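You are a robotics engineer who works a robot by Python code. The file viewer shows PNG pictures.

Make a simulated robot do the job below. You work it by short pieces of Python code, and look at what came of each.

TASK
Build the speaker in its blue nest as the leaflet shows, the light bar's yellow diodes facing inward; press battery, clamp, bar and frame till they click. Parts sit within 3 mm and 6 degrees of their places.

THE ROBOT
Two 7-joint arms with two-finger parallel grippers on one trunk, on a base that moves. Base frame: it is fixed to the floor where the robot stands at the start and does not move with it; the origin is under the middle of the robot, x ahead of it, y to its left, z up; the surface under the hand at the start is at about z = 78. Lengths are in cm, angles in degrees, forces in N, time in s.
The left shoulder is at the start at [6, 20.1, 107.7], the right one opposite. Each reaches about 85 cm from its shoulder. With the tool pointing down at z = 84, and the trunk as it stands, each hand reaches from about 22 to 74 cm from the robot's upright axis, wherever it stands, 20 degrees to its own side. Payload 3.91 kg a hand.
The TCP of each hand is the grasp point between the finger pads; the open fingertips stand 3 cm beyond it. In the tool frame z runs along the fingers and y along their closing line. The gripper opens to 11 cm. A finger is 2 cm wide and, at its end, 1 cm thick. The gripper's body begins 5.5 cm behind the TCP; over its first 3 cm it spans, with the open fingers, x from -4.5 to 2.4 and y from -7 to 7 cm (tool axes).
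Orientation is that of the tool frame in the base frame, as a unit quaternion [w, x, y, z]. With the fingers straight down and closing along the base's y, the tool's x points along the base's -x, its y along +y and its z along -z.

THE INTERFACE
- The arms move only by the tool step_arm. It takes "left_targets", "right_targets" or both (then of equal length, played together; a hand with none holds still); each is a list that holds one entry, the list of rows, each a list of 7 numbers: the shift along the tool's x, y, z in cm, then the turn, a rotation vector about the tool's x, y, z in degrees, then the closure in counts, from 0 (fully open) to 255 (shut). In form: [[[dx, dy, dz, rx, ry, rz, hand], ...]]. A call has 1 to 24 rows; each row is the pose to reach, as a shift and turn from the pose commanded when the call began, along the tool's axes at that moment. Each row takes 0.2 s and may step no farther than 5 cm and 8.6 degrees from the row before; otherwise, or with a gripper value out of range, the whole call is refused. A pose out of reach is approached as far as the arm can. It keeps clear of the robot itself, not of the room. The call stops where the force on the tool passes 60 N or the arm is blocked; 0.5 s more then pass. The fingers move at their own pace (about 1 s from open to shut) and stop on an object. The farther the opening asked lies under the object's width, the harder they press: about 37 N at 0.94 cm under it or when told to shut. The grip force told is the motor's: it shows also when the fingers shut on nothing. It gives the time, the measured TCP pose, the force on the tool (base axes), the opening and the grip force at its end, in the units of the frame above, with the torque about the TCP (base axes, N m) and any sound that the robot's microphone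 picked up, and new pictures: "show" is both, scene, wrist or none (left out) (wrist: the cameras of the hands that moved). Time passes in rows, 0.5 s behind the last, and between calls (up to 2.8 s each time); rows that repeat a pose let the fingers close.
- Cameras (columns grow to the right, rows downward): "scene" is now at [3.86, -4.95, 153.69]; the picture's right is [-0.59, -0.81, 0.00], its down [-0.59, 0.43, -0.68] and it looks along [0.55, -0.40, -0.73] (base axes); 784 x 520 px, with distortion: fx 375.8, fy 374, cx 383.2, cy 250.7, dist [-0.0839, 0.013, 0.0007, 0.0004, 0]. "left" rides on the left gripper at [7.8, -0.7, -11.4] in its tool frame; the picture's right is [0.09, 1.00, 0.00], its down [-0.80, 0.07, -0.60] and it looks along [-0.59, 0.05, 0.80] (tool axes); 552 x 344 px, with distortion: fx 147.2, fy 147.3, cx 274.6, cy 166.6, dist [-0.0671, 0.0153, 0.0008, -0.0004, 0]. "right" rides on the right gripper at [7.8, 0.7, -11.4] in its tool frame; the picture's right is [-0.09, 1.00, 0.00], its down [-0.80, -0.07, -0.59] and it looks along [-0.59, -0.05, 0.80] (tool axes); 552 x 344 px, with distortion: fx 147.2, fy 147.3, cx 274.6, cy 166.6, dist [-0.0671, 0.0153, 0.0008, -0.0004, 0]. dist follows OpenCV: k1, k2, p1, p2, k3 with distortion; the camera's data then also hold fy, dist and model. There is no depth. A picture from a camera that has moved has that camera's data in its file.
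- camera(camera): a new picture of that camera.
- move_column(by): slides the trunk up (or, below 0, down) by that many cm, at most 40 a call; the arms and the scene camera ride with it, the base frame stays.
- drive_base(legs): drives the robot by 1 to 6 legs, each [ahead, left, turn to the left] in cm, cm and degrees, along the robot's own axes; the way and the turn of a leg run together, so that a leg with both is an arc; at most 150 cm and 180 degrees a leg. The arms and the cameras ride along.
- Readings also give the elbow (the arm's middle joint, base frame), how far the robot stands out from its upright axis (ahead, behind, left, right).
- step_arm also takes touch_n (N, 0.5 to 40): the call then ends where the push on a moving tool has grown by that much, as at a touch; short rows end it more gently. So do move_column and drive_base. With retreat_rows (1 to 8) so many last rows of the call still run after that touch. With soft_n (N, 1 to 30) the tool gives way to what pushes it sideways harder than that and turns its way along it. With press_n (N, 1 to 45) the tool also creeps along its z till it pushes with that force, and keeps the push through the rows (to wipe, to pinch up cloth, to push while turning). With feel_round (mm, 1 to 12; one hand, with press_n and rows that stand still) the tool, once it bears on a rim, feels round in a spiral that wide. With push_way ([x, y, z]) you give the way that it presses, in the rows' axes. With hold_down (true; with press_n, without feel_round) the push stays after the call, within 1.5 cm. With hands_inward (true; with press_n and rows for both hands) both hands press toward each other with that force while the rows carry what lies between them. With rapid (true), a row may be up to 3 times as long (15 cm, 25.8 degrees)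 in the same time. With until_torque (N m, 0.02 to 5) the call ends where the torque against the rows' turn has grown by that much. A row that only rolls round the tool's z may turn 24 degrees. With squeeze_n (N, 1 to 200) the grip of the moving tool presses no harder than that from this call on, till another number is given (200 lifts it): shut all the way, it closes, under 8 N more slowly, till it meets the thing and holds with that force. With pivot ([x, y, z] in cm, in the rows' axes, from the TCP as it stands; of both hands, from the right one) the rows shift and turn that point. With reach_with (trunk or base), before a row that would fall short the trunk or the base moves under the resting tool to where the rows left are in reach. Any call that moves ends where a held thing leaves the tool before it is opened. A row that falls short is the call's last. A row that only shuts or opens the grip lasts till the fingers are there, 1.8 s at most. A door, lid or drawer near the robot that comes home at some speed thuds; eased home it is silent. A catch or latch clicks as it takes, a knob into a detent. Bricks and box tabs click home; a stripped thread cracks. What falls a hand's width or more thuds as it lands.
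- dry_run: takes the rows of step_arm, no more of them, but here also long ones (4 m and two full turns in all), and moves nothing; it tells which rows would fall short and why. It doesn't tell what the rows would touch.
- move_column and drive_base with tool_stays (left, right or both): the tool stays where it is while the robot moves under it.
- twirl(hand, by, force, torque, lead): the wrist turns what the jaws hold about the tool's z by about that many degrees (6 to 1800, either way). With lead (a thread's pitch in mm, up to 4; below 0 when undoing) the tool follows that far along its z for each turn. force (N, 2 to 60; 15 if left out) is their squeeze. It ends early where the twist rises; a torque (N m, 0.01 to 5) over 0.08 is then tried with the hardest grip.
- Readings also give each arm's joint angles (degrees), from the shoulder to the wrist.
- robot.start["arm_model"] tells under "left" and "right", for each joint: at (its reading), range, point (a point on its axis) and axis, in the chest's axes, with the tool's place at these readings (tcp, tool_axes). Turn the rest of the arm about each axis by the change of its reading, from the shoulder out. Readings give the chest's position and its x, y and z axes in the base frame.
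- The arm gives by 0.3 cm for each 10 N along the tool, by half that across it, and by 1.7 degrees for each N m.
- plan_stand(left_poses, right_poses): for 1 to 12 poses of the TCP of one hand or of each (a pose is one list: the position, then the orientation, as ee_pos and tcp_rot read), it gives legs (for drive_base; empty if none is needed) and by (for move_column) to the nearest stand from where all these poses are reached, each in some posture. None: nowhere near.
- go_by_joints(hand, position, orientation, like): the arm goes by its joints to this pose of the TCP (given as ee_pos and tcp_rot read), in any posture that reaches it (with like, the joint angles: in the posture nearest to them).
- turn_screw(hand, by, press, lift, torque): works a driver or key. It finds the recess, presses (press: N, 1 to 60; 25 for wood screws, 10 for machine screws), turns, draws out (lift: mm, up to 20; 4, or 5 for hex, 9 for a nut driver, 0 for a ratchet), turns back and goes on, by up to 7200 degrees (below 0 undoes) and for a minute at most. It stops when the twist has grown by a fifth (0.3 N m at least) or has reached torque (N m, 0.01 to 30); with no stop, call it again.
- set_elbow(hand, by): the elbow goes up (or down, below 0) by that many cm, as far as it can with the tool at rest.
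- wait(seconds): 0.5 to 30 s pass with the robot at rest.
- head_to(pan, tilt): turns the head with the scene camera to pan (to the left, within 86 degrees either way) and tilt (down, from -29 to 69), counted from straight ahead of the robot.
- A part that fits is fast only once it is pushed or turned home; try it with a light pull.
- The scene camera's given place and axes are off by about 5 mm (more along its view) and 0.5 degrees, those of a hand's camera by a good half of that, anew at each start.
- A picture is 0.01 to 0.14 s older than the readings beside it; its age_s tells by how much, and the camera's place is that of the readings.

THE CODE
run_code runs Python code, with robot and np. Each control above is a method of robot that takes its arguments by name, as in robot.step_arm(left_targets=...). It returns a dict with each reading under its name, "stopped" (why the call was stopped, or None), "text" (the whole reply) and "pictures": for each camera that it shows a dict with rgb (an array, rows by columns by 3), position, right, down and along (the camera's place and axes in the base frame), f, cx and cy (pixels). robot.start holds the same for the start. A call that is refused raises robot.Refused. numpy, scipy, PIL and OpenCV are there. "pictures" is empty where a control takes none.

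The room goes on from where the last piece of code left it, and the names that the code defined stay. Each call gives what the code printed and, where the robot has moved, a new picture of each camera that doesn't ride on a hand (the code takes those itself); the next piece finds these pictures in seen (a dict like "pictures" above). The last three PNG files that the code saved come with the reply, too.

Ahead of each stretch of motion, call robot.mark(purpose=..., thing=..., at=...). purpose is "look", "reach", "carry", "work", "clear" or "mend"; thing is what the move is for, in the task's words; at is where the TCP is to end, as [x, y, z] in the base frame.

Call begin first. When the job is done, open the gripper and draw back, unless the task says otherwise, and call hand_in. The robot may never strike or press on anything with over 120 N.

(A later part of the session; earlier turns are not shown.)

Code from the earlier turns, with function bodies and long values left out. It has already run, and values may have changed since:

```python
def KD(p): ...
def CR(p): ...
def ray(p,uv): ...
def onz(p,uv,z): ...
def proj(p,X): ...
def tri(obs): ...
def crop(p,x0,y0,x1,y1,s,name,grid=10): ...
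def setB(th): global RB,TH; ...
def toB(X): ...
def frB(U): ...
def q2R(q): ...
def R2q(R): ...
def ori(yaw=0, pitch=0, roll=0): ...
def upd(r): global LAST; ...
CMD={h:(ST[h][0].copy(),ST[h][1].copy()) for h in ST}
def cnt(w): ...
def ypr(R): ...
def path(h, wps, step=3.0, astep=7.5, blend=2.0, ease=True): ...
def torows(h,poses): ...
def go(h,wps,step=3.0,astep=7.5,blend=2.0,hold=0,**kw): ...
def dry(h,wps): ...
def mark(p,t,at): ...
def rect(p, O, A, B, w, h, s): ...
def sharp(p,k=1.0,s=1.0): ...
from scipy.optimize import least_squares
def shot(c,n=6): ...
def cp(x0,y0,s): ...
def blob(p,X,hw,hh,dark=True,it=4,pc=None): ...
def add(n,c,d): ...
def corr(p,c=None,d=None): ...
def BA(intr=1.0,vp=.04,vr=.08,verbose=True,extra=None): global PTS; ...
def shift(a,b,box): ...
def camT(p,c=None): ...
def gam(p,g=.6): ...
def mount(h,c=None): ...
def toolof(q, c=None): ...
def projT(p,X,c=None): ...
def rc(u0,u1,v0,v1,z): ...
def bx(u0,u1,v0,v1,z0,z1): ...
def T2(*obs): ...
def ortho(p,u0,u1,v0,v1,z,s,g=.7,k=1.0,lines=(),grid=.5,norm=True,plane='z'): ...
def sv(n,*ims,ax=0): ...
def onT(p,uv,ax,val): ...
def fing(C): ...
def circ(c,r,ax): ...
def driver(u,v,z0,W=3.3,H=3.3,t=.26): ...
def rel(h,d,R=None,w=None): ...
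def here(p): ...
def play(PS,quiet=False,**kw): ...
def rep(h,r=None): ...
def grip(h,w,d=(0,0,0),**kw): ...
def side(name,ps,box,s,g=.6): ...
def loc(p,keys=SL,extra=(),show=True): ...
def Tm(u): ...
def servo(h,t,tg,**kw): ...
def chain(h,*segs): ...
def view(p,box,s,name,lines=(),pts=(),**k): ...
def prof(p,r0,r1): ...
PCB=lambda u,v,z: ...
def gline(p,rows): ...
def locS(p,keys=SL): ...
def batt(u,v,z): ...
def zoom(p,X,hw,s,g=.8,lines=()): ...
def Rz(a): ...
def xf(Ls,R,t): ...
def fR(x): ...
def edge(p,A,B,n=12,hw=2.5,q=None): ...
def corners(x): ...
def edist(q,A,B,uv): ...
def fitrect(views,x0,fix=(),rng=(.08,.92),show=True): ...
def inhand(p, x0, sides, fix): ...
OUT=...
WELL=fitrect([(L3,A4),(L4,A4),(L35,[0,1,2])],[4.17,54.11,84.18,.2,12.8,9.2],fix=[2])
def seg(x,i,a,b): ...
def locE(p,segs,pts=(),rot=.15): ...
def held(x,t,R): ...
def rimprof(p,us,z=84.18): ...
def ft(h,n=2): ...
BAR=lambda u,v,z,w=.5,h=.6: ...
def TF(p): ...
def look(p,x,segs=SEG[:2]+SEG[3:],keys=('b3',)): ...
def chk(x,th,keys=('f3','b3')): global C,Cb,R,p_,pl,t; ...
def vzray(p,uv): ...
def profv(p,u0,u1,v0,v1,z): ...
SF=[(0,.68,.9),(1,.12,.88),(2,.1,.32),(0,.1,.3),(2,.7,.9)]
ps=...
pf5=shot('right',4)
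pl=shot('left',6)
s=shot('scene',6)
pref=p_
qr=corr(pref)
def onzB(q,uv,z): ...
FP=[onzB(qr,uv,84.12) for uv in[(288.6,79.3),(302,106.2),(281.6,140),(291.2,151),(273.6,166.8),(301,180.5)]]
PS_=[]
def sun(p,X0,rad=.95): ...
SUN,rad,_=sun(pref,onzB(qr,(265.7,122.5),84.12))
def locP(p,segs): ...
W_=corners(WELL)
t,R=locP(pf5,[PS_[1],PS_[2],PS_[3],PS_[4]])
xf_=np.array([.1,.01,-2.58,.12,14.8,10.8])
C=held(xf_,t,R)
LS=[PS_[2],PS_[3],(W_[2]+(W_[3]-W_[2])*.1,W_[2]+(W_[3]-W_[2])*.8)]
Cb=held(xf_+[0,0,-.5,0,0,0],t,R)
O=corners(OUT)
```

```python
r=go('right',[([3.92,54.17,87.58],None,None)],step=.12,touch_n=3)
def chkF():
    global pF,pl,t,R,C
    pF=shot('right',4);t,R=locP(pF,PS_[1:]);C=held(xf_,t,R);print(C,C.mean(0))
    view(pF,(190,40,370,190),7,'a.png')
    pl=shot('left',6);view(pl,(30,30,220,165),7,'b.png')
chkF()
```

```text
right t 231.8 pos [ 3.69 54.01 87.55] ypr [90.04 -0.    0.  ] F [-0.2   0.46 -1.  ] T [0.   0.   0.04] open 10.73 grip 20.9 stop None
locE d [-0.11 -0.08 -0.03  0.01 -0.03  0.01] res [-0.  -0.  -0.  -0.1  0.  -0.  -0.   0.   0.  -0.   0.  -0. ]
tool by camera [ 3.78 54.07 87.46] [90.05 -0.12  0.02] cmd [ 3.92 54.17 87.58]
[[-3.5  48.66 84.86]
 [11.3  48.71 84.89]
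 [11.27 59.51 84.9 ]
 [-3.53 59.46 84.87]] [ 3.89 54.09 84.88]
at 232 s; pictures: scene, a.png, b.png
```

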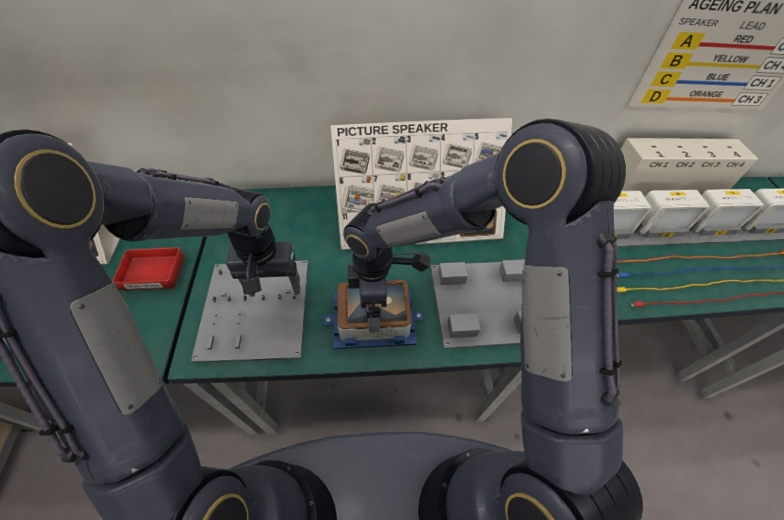

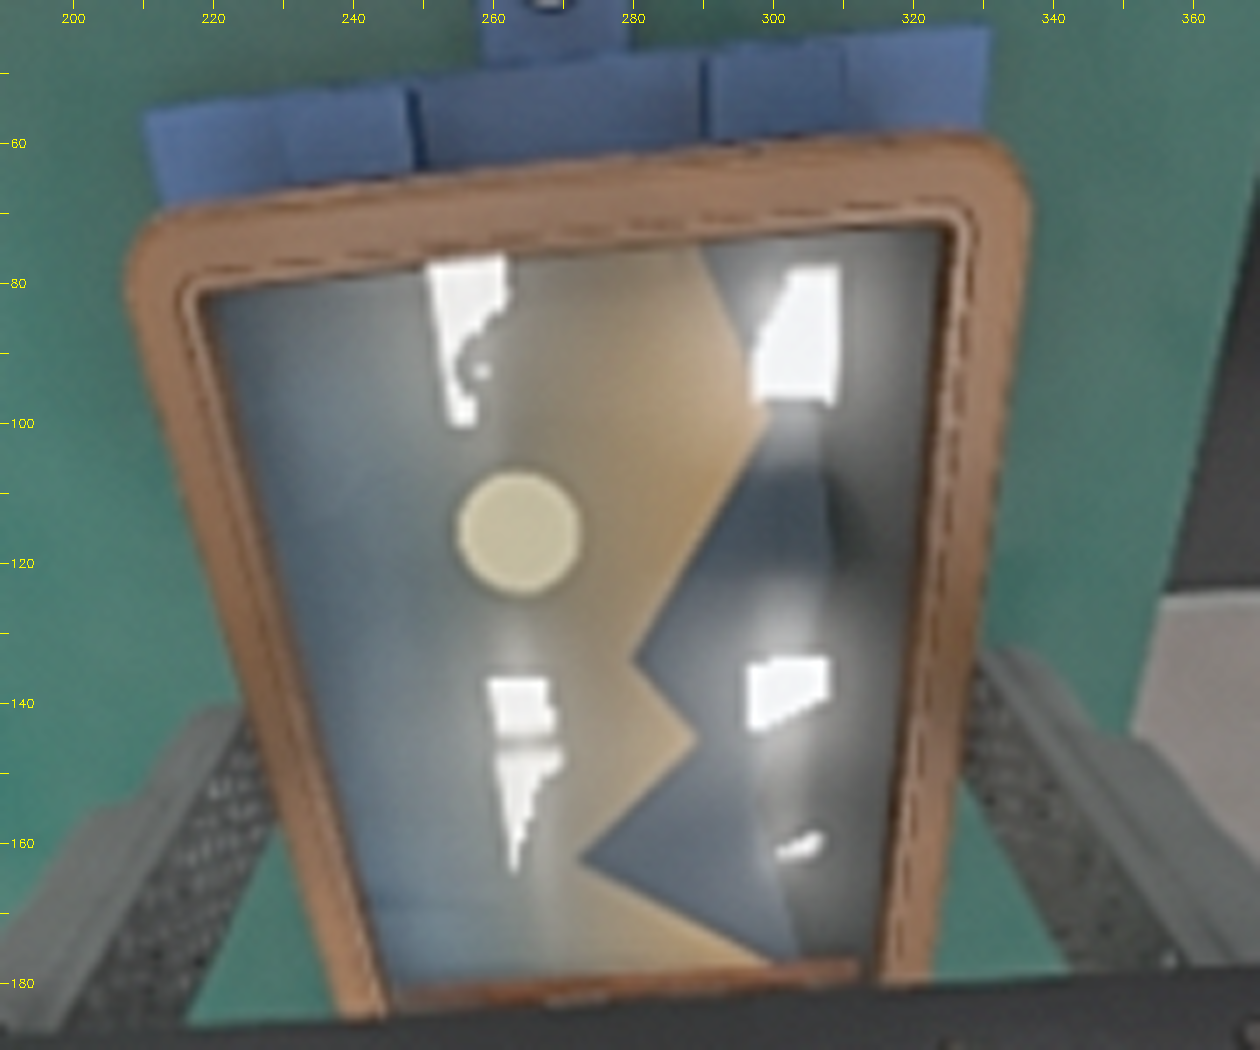

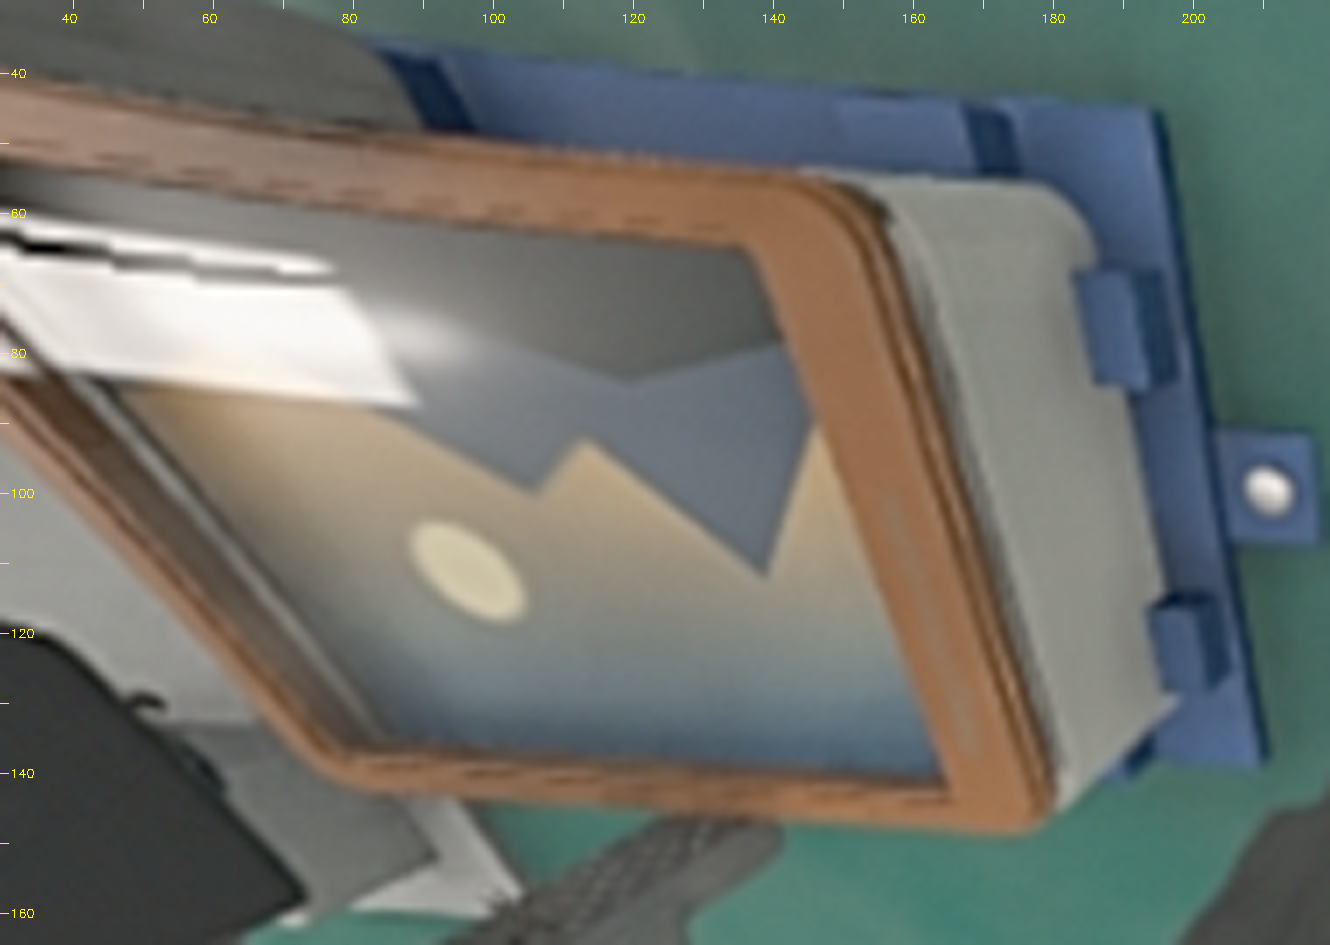

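```python
r=go('right',[([3.84,54.2,87.48],None,None),([3.84,54.2,87.3],None,None)],step=.06,blend=.03,touch_n=3)
chkF()
```

```text
right t 233.4 pos [ 3.63 54.05 87.5 ] ypr [90.04 -0.    0.  ] F [ 1.39  0.05 -0.7 ] T [ 0.01  0.   -0.01] open 10.73 grip 21.3 stop None
locE d [-0.13 -0.08 -0.03  0.   -0.05  0.03] res [-0.  -0.  -0.1 -0.   0.  -0.  -0.  -0.   0.1 -0.   0.1 -0. ]
tool by camera [ 3.69 54.07 87.24] [90.09 -0.2   0.2 ] cmd [ 3.84 54.2  87.3 ]
[[-3.58 48.67 84.62]
 [11.22 48.72 84.67]
 [11.18 59.52 84.71]
 [-3.62 59.47 84.66]] [ 3.8  54.09 84.66]
at 233 s; pictures: scene, a.png, b.png
```

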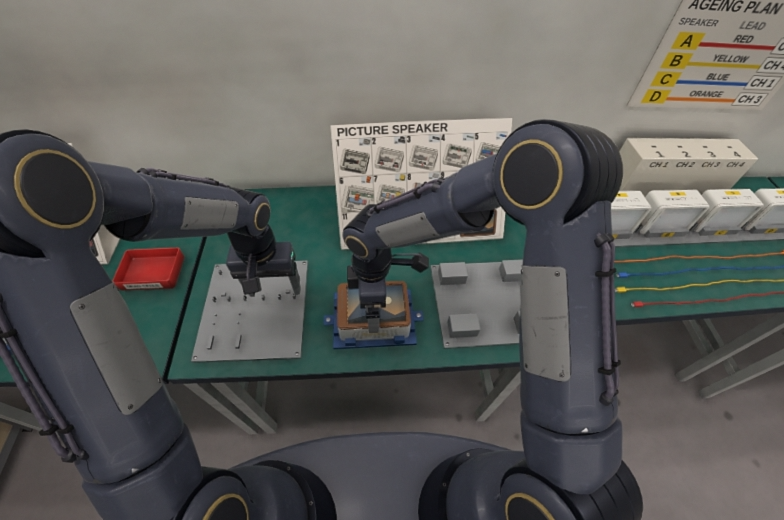

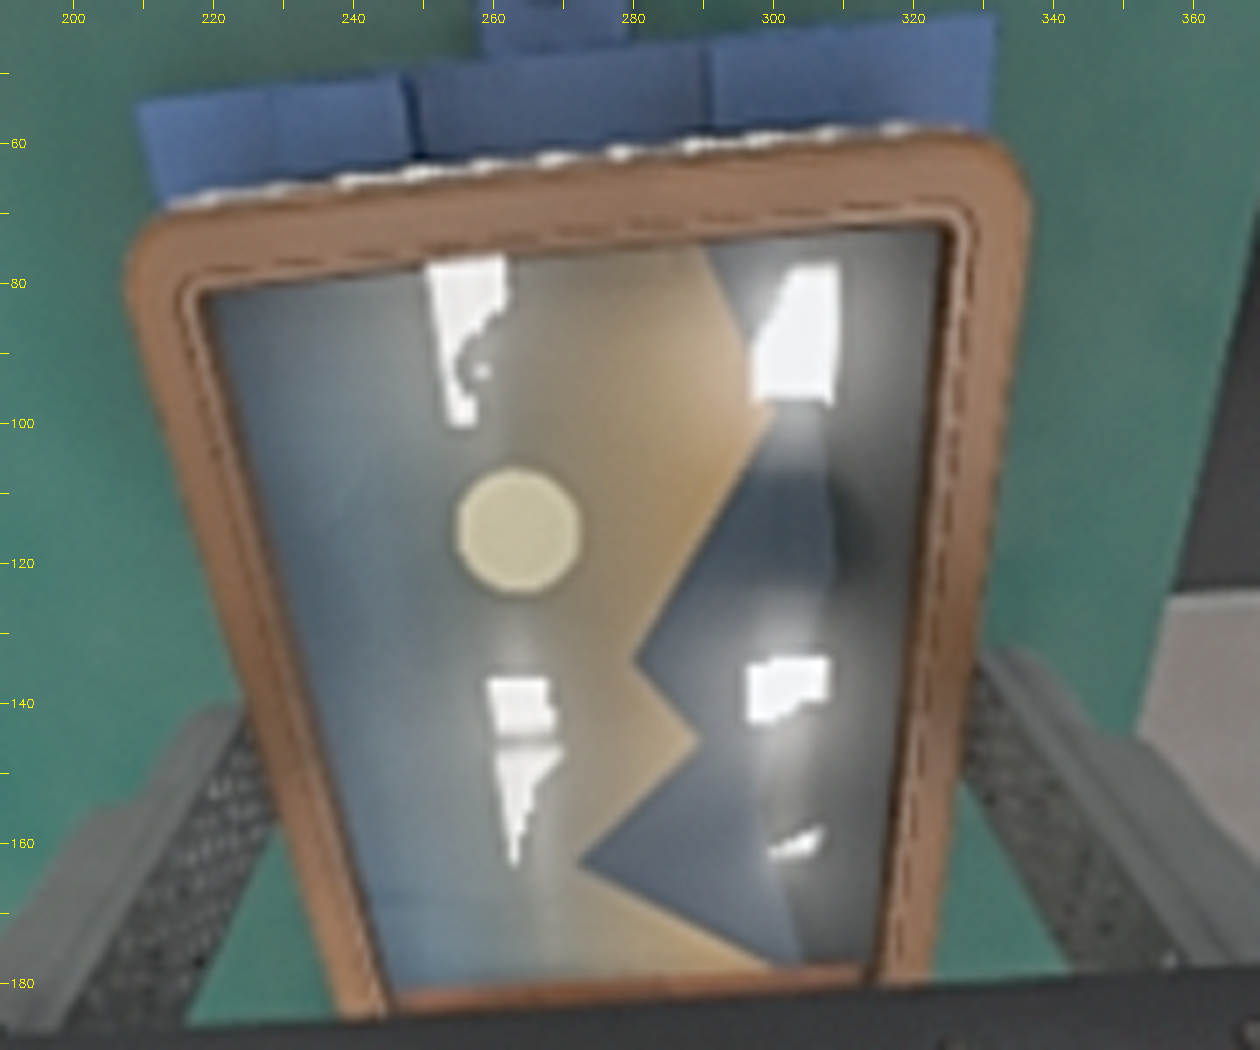

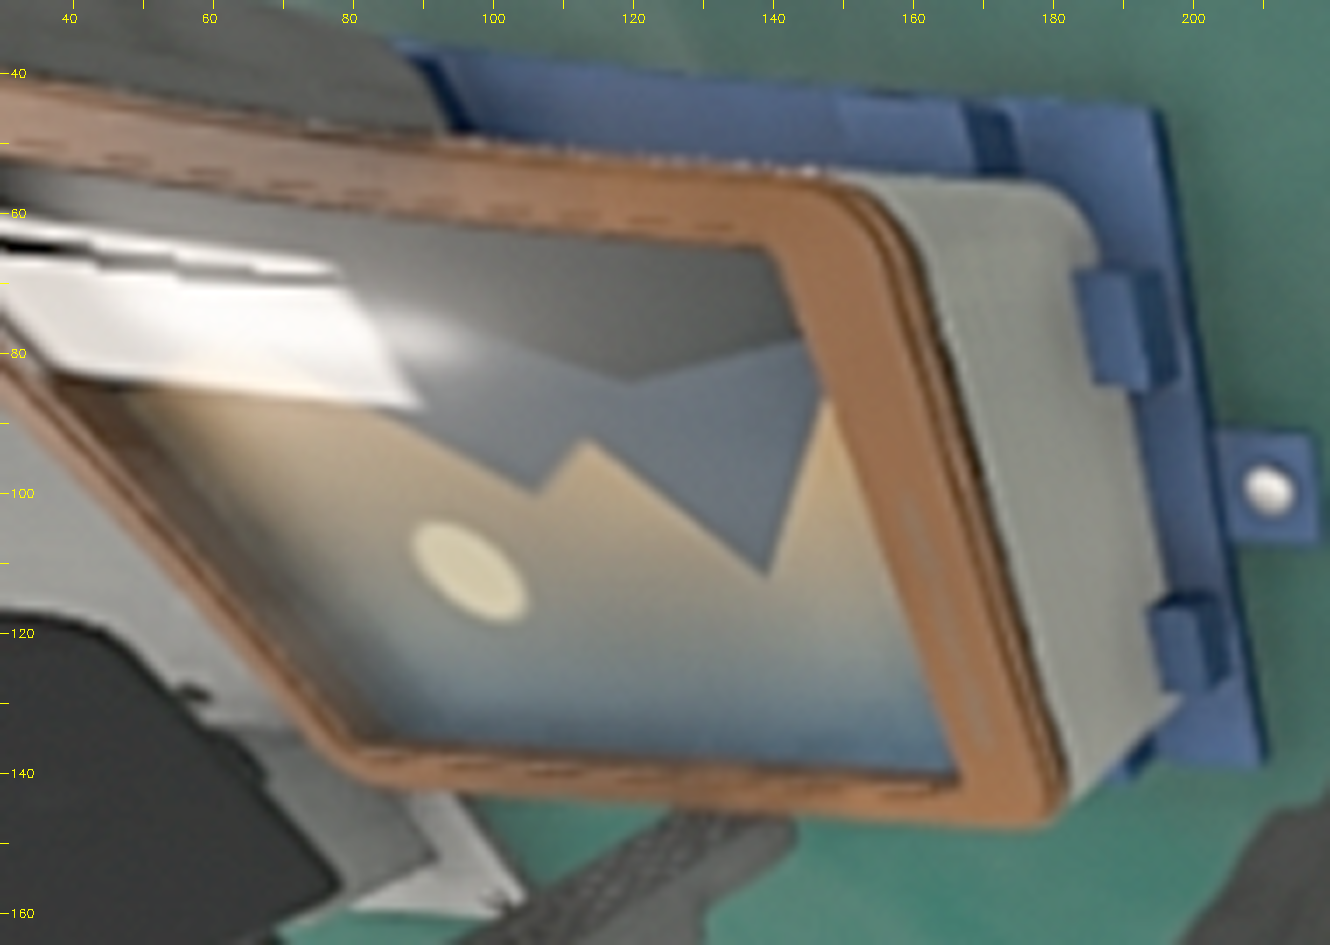

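```python
mark('work','frame',[3.84,54.2,87.1])
r=go('right',[([3.85,54.2,86.6],None,None)],step=.08,touch_n=18)
print(r['text'])
chkF();print(inhand(pF,xf_,SF,[4,5])[0])
```

```text
right t 235.6 pos [ 3.59 54.12 87.19] ypr [90.2 -0.   0. ] F [ 4.12 -1.5  14.2 ] T [-0.05 -0.06  0.  ] open 10.73 grip 20.2 stop None
time: 235.6
left_ee_pos: [57.71, -7.3, 90.97]
left_tcp_rot: [-0.003, 0.201, 0.98, -0.003]
left_wrist_force: [-0.7, 0.9, -0.4]
left_wrist_torque: [0.02, -0.03, 0.01]
left_opening: 7.98
left_grasp_force: 0.0
left_joint angles: [-8.5, 36.6, -6.9, 103.6, -22.9, 43.5, 20.3]
left_elbow: [42.17, 7.81, 134.2]
right_ee_pos: [48.33, -24.62, 87.19]
right_tcp_rot: [0.0, -0.552, 0.834, 0.0]
right_wrist_force: [-3.0, -3.2, 14.2]
right_wrist_torque: [-0.03, 0.07, 0.0]
right_opening: 10.73
right_grasp_force: 20.2
right_joint angles: [-21.5, 52.7, 5.8, 97.9, -33.9, 43.9, -37.0]
right_elbow: [29.43, -35.1, 130.12]
right joints allow a turn about the tool's z of: [280.0, -150.0]
trunk travel left (down, up): [-52.1, 6.9]
robot x, y, heading: [7.63, -6.45, -23.1]
stands out: [51.6, 28.7, 32.9, 29.2]
chest position: [8.07, -6.75, 107.7]
chest axes: [[0.9194, -0.3933, -0.0013], [0.3933, 0.9194, -0.0002], [0.0013, -0.0004, 1.0]]
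head pan, tilt: [-3.0, 52.1]
locE d [-0.09  0.   -0.09 -0.02 -0.01 -0.01] res [-0.1 -0.  -0.  -0.   0.   0.1  0.  -0.   0.  -0.   0.  -0. ]
tool by camera [ 3.67 54.1  87.1 ] [90.01 -0.25  0.13] cmd [ 3.85 54.2  86.6 ]
[[-3.61 48.7  84.47]
 [11.19 48.73 84.54]
 [11.17 59.53 84.56]
 [-3.63 59.49 84.5 ]] [ 3.78 54.11 84.52]
rect [ 0.1   0.02 -2.6   0.09 14.8  10.8 ] rms 0.17
[ 0.1   0.02 -2.6   0.09 14.8  10.8 ]
at 236 s; pictures: scene, a.png, b.png
```

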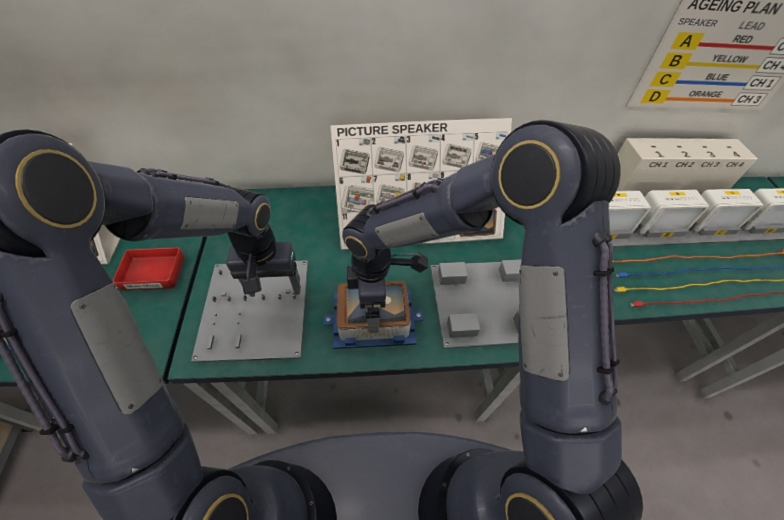

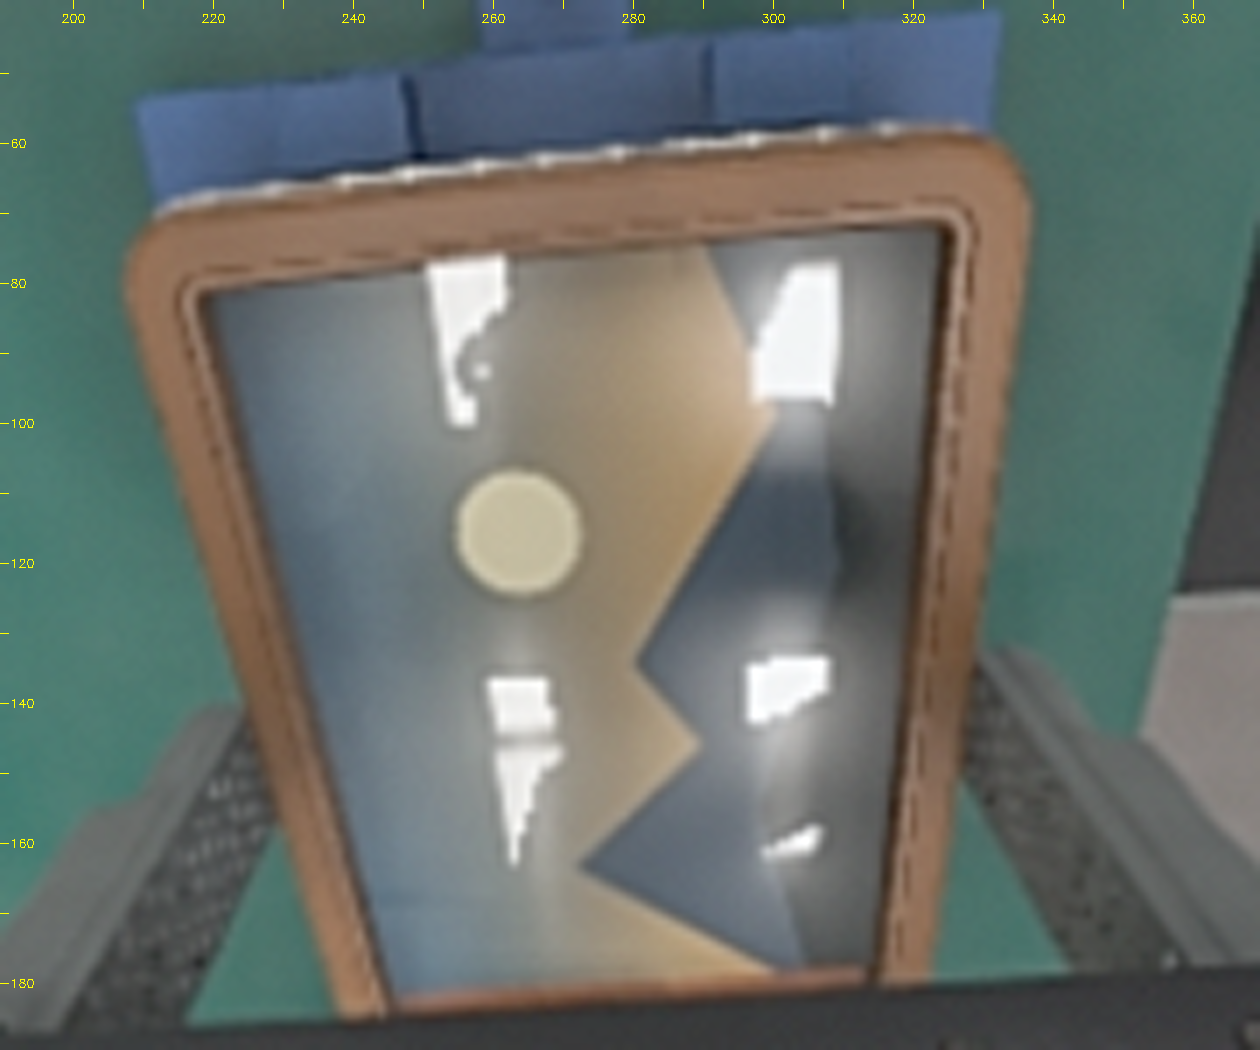

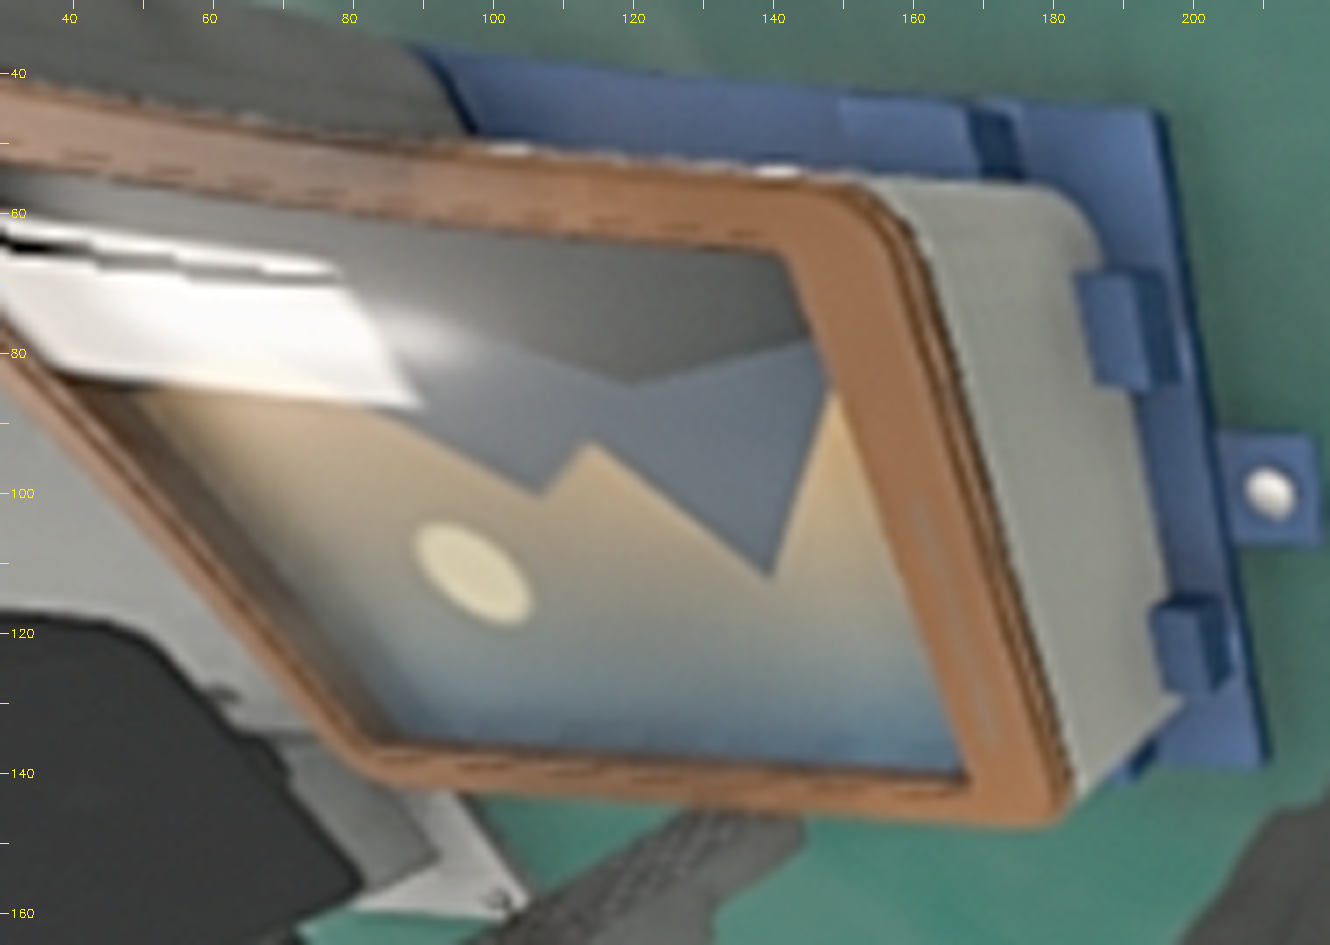

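```python
r=go('right',[([3.85,54.2,86.0],None,None)],step=.08,touch_n=18)
print([l for l in r['text'].split('\n') if 'heard' in l or 'sound' in l])
chkF();print(inhand(pF,xf_,SF,[4,5])[0])
```

```text
right t 238.0 pos [ 3.56 54.07 87.25] ypr [90.2  -0.06  0.1 ] F [ 1.4  -0.49  0.8 ] T [ 0.05  0.   -0.01] open 10.73 grip 20.7 stop stopped in row 9 (right hand): the force on the tool changed by as much as was asked; the commanded pose now lies on the row's line, as far along as the tool got
[]
locE d [-0.13 -0.06 -0.   -0.   -0.05  0.03] res [-0.  -0.1 -0.1 -0.   0.  -0.  -0.  -0.   0.1 -0.   0.1 -0. ]
tool by camera [ 3.68 54.11 87.14] [90.13 -0.25  0.17] cmd [ 3.85 54.2  86.6 ]
[[-3.59 48.69 84.51]
 [11.21 48.76 84.57]
 [11.17 59.56 84.61]
 [-3.63 59.49 84.54]] [ 3.79 54.12 84.56]
rect [ 0.1   0.02 -2.6   0.09 14.8  10.8 ] rms 0.18
[ 0.1   0.02 -2.6   0.09 14.8  10.8 ]
at 238 s; pictures: scene, a.png, b.png
```

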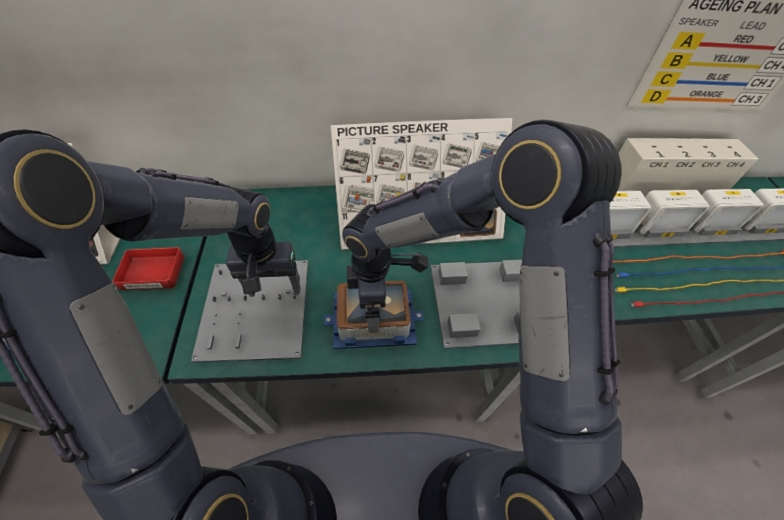

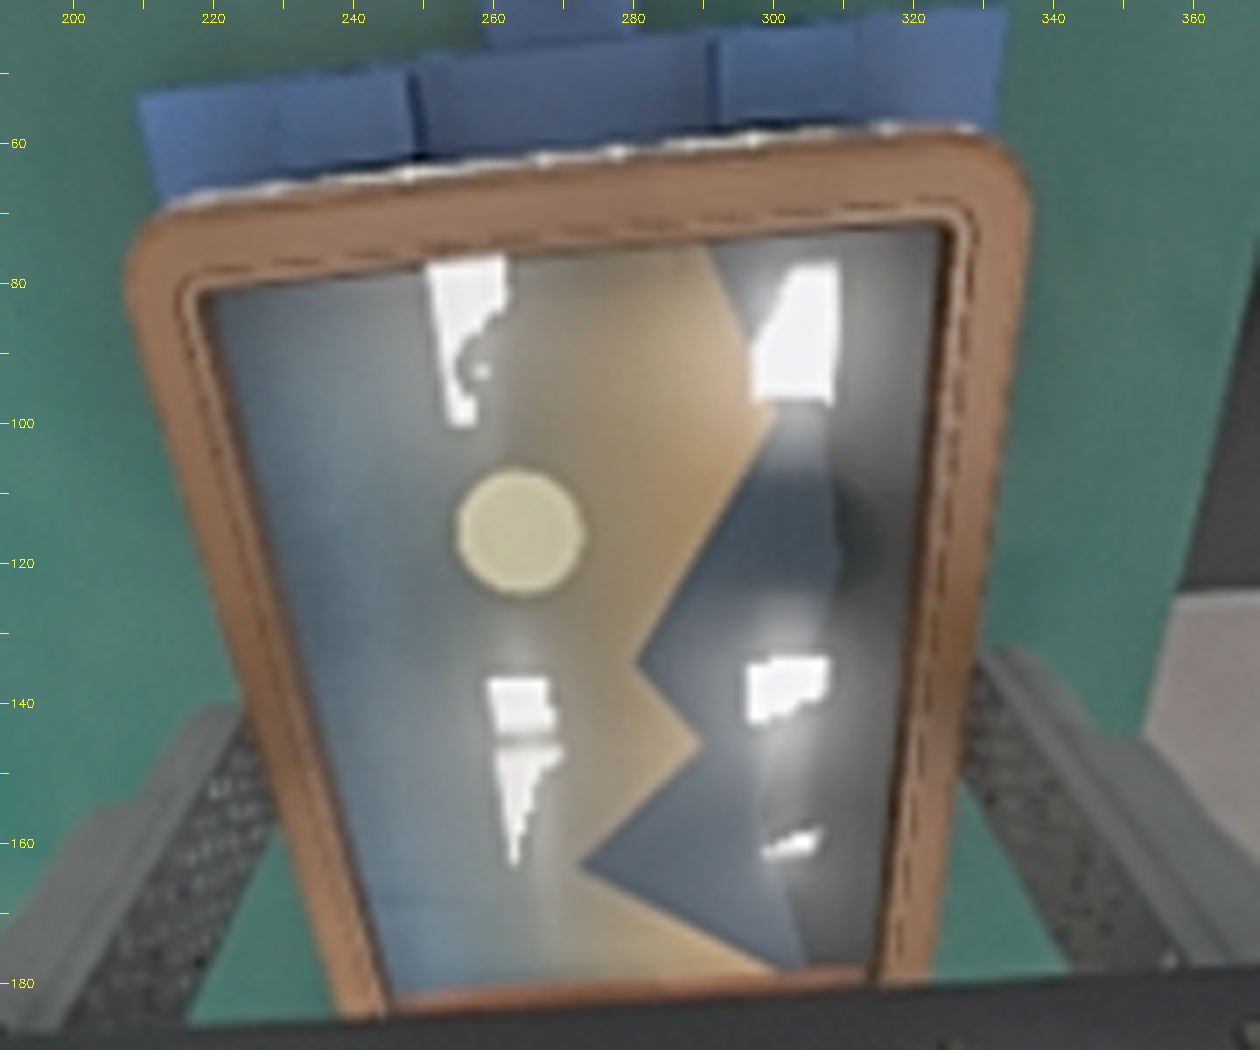

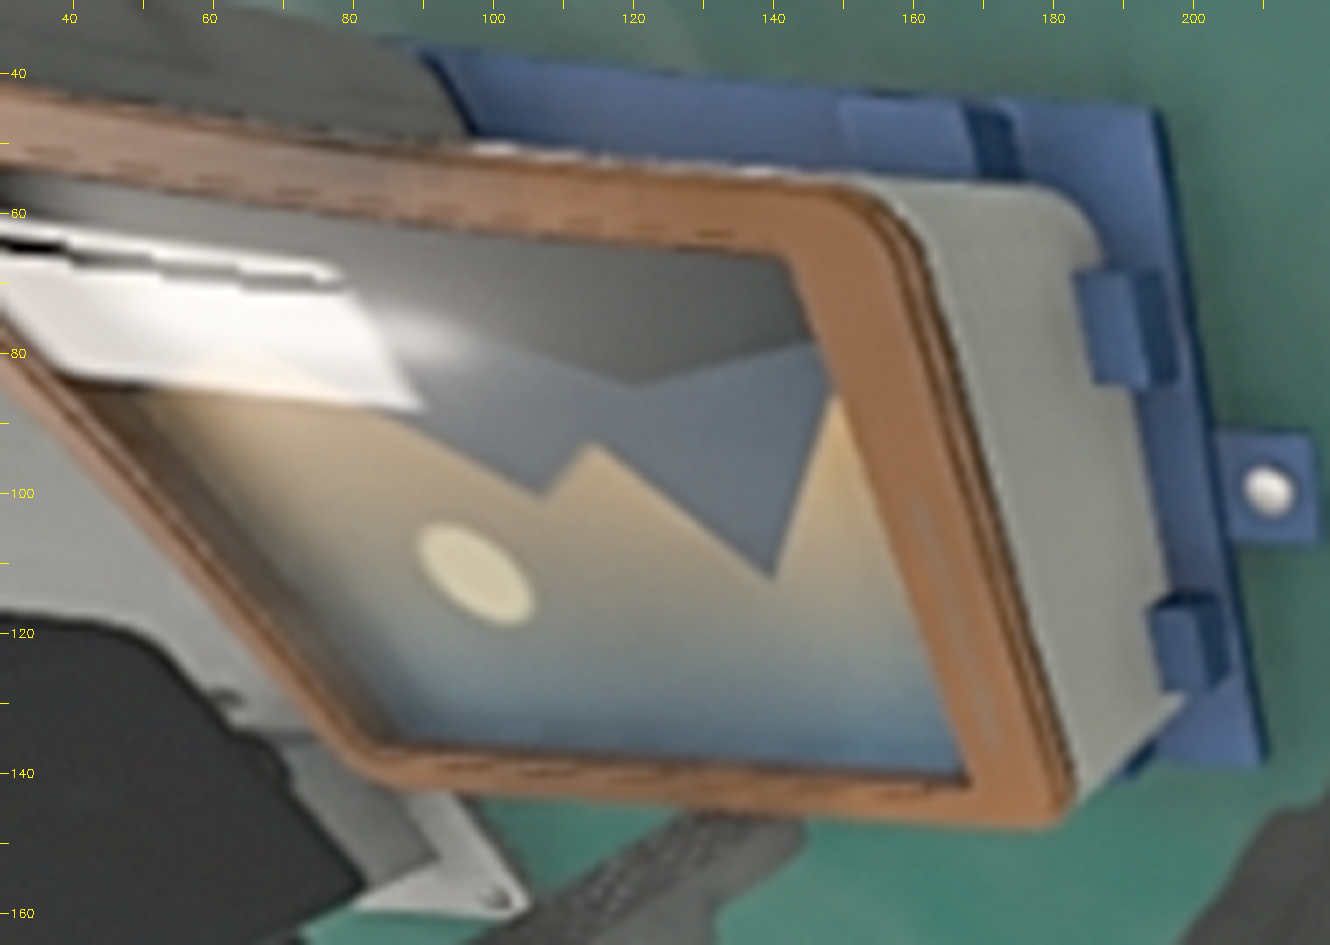

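```python
CMD['right']=(np.array([3.85,54.2,87.2]),CMD['right'][1])
r=grip('right',11.1)
print([l for l in r['text'].split('\n') if 'heard' in l or 'sound' in l])
chkF();x,q=inhand(pF,xf_,SF,[4,5]);print(held(x,t,R).mean(0))
```

```text
right t 238.8 pos [ 3.51 54.05 87.2 ] ypr [90.2 -0.   0. ] F [-0.45 -0.74  0.  ] T [-0.02  0.   -0.04] open 11.0 grip 0.0 stop None
   >> left_mean force: [-0.15, -0.08, -0.13]
   >> right_mean force: [-0.23, -0.4, 0.51]
[]
locE d [-0.12 -0.06 -0.    0.   -0.05  0.05] res [-0.  -0.  -0.1 -0.1 -0.  -0.  -0.  -0.   0.1 -0.   0.1 -0. ]
tool by camera [ 3.63 54.08 87.09] [90.11 -0.28  0.11] cmd [ 3.85 54.2  87.2 ]
[[-3.64 48.67 84.46]
 [11.16 48.73 84.54]
 [11.12 59.53 84.56]
 [-3.68 59.47 84.48]] [ 3.74 54.1  84.51]
rect [ 0.17  0.05 -2.55  0.11 14.8  10.8 ] rms 0.17
[ 3.81 54.14 84.54]
at 239 s; pictures: scene, a.png, b.png
```

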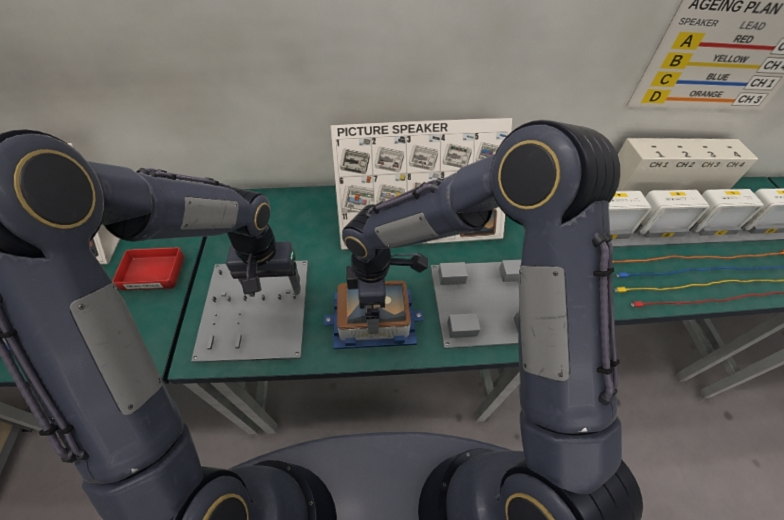

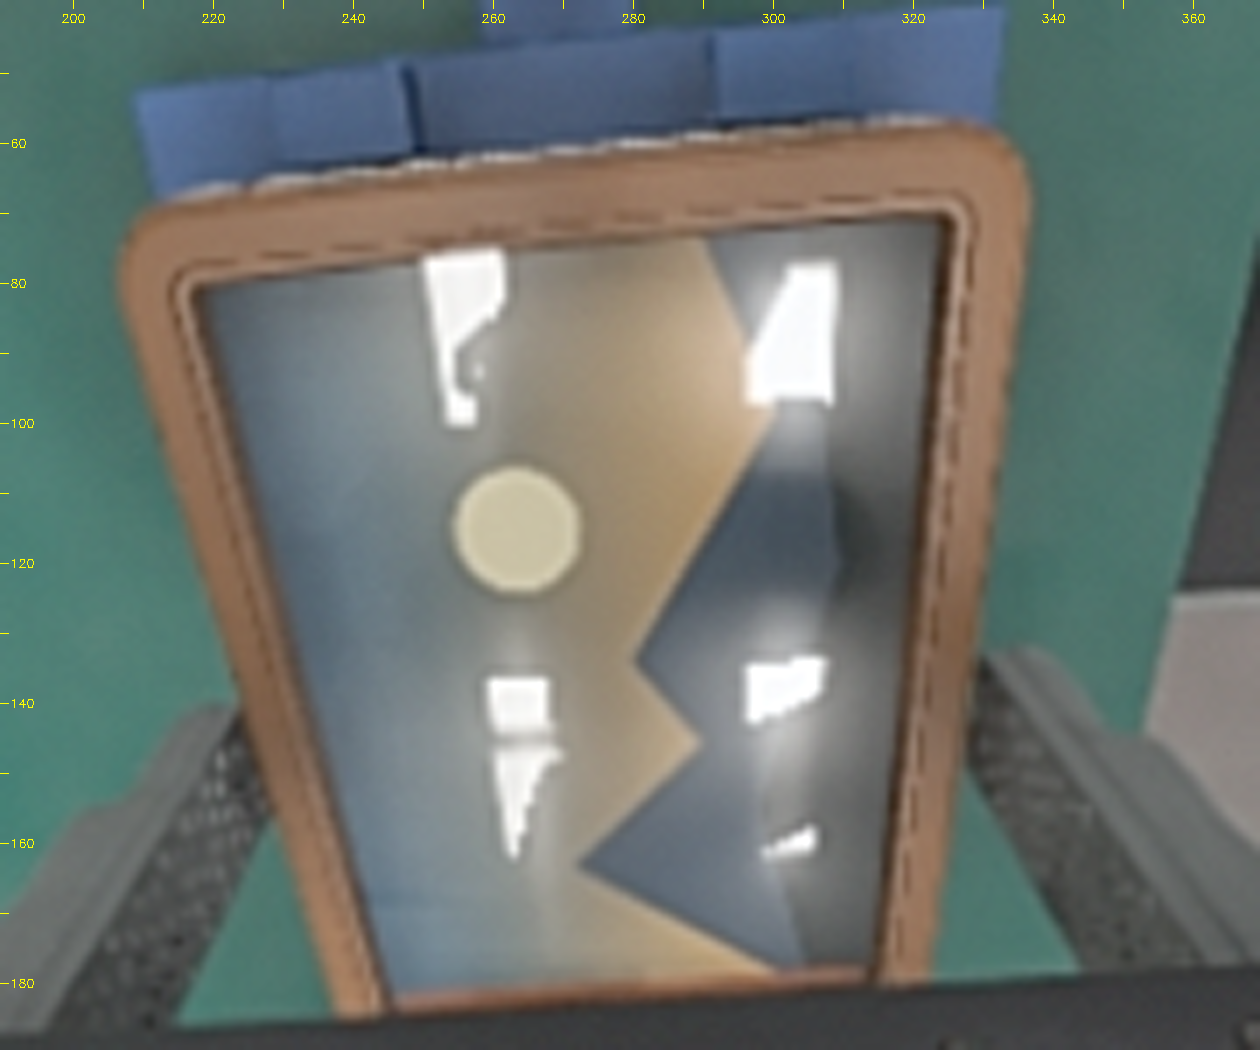

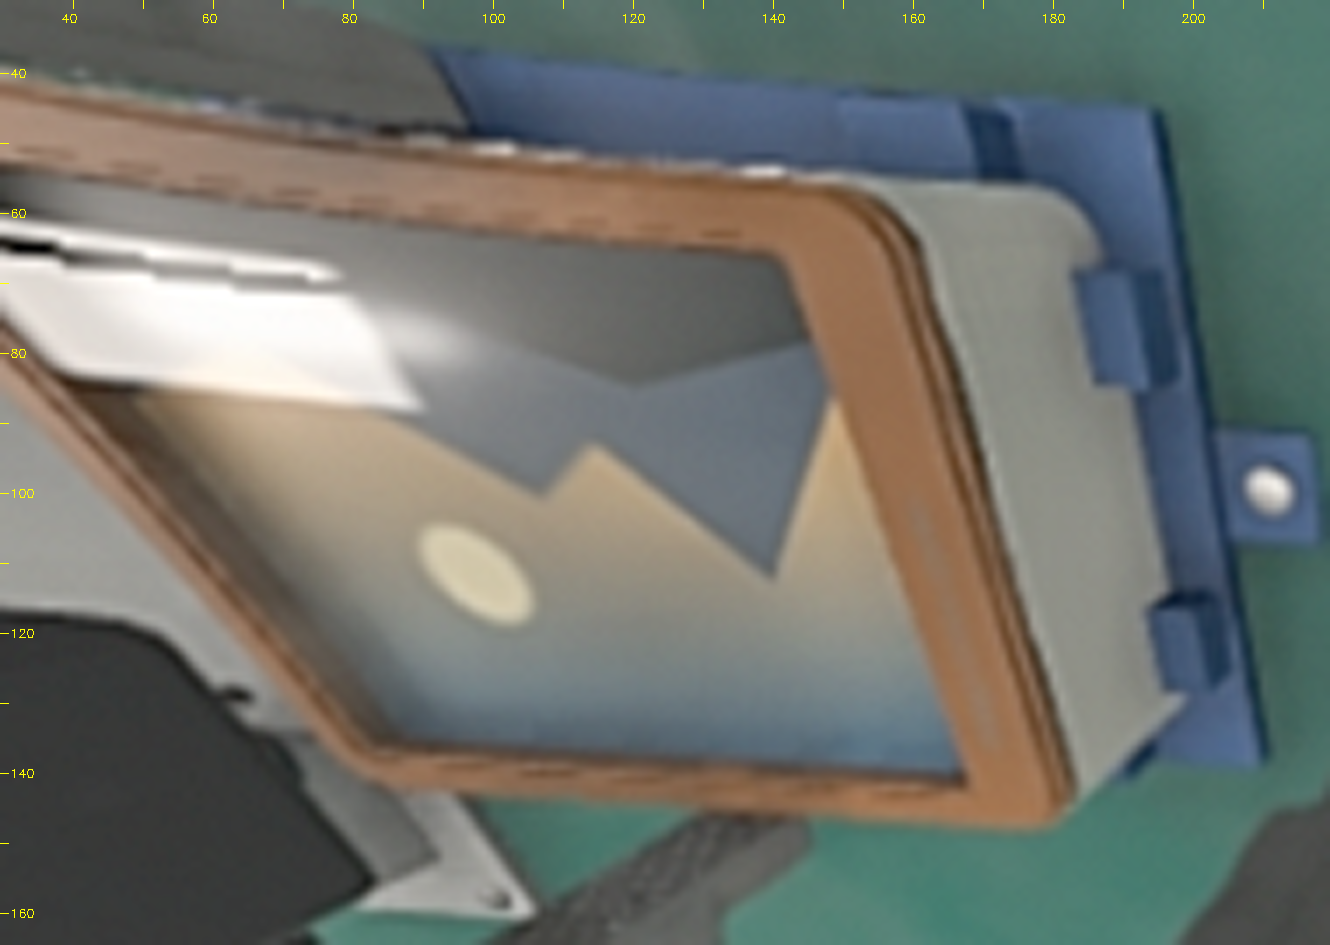

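```python
mark('work','frame',[3.92,54.25,87.8])
ps=chain('right',([([3.87,54.24,88.25],None,None)],dict(step=.22)),([([3.92,54.25,88.4],None,None),([3.92,54.25,88.35],None,9.2)],dict(step=.08,ease=False)))
r=play({'right':ps},squeeze_n=200)
chkF();x,q=inhand(pF,xf_+[0,0,-1.1,0,0,0],SF,[4,5]);print(held(x,t,R).mean(0))
```

```text
right t 241.2 pos [ 3.61 54.25 88.28] ypr [90.2  -0.03 -0.16] F [-0.39  0.16  0.3 ] T [ 0.02 -0.01  0.01] open 9.2 grip 0.0 stop None
locE d [-0.11 -0.13 -0.14  0.02 -0.04  0.02] res [-0.  -0.  -0.  -0.   0.  -0.  -0.1  0.   0.  -0.   0.  -0. ]
tool by camera [ 3.76 54.1  88.17] [90.07 -0.22  0.02] cmd [ 3.92 54.25 88.35]
[[-3.51 48.69 85.56]
 [11.29 48.74 85.62]
 [11.26 59.54 85.62]
 [-3.54 59.49 85.57]] [ 3.87 54.11 85.59]
rect [ 0.04  0.04 -3.64  0.16 14.8  10.8 ] rms 0.15
[ 3.82 54.14 84.53]
at 241 s; pictures: scene, a.png, b.png
```

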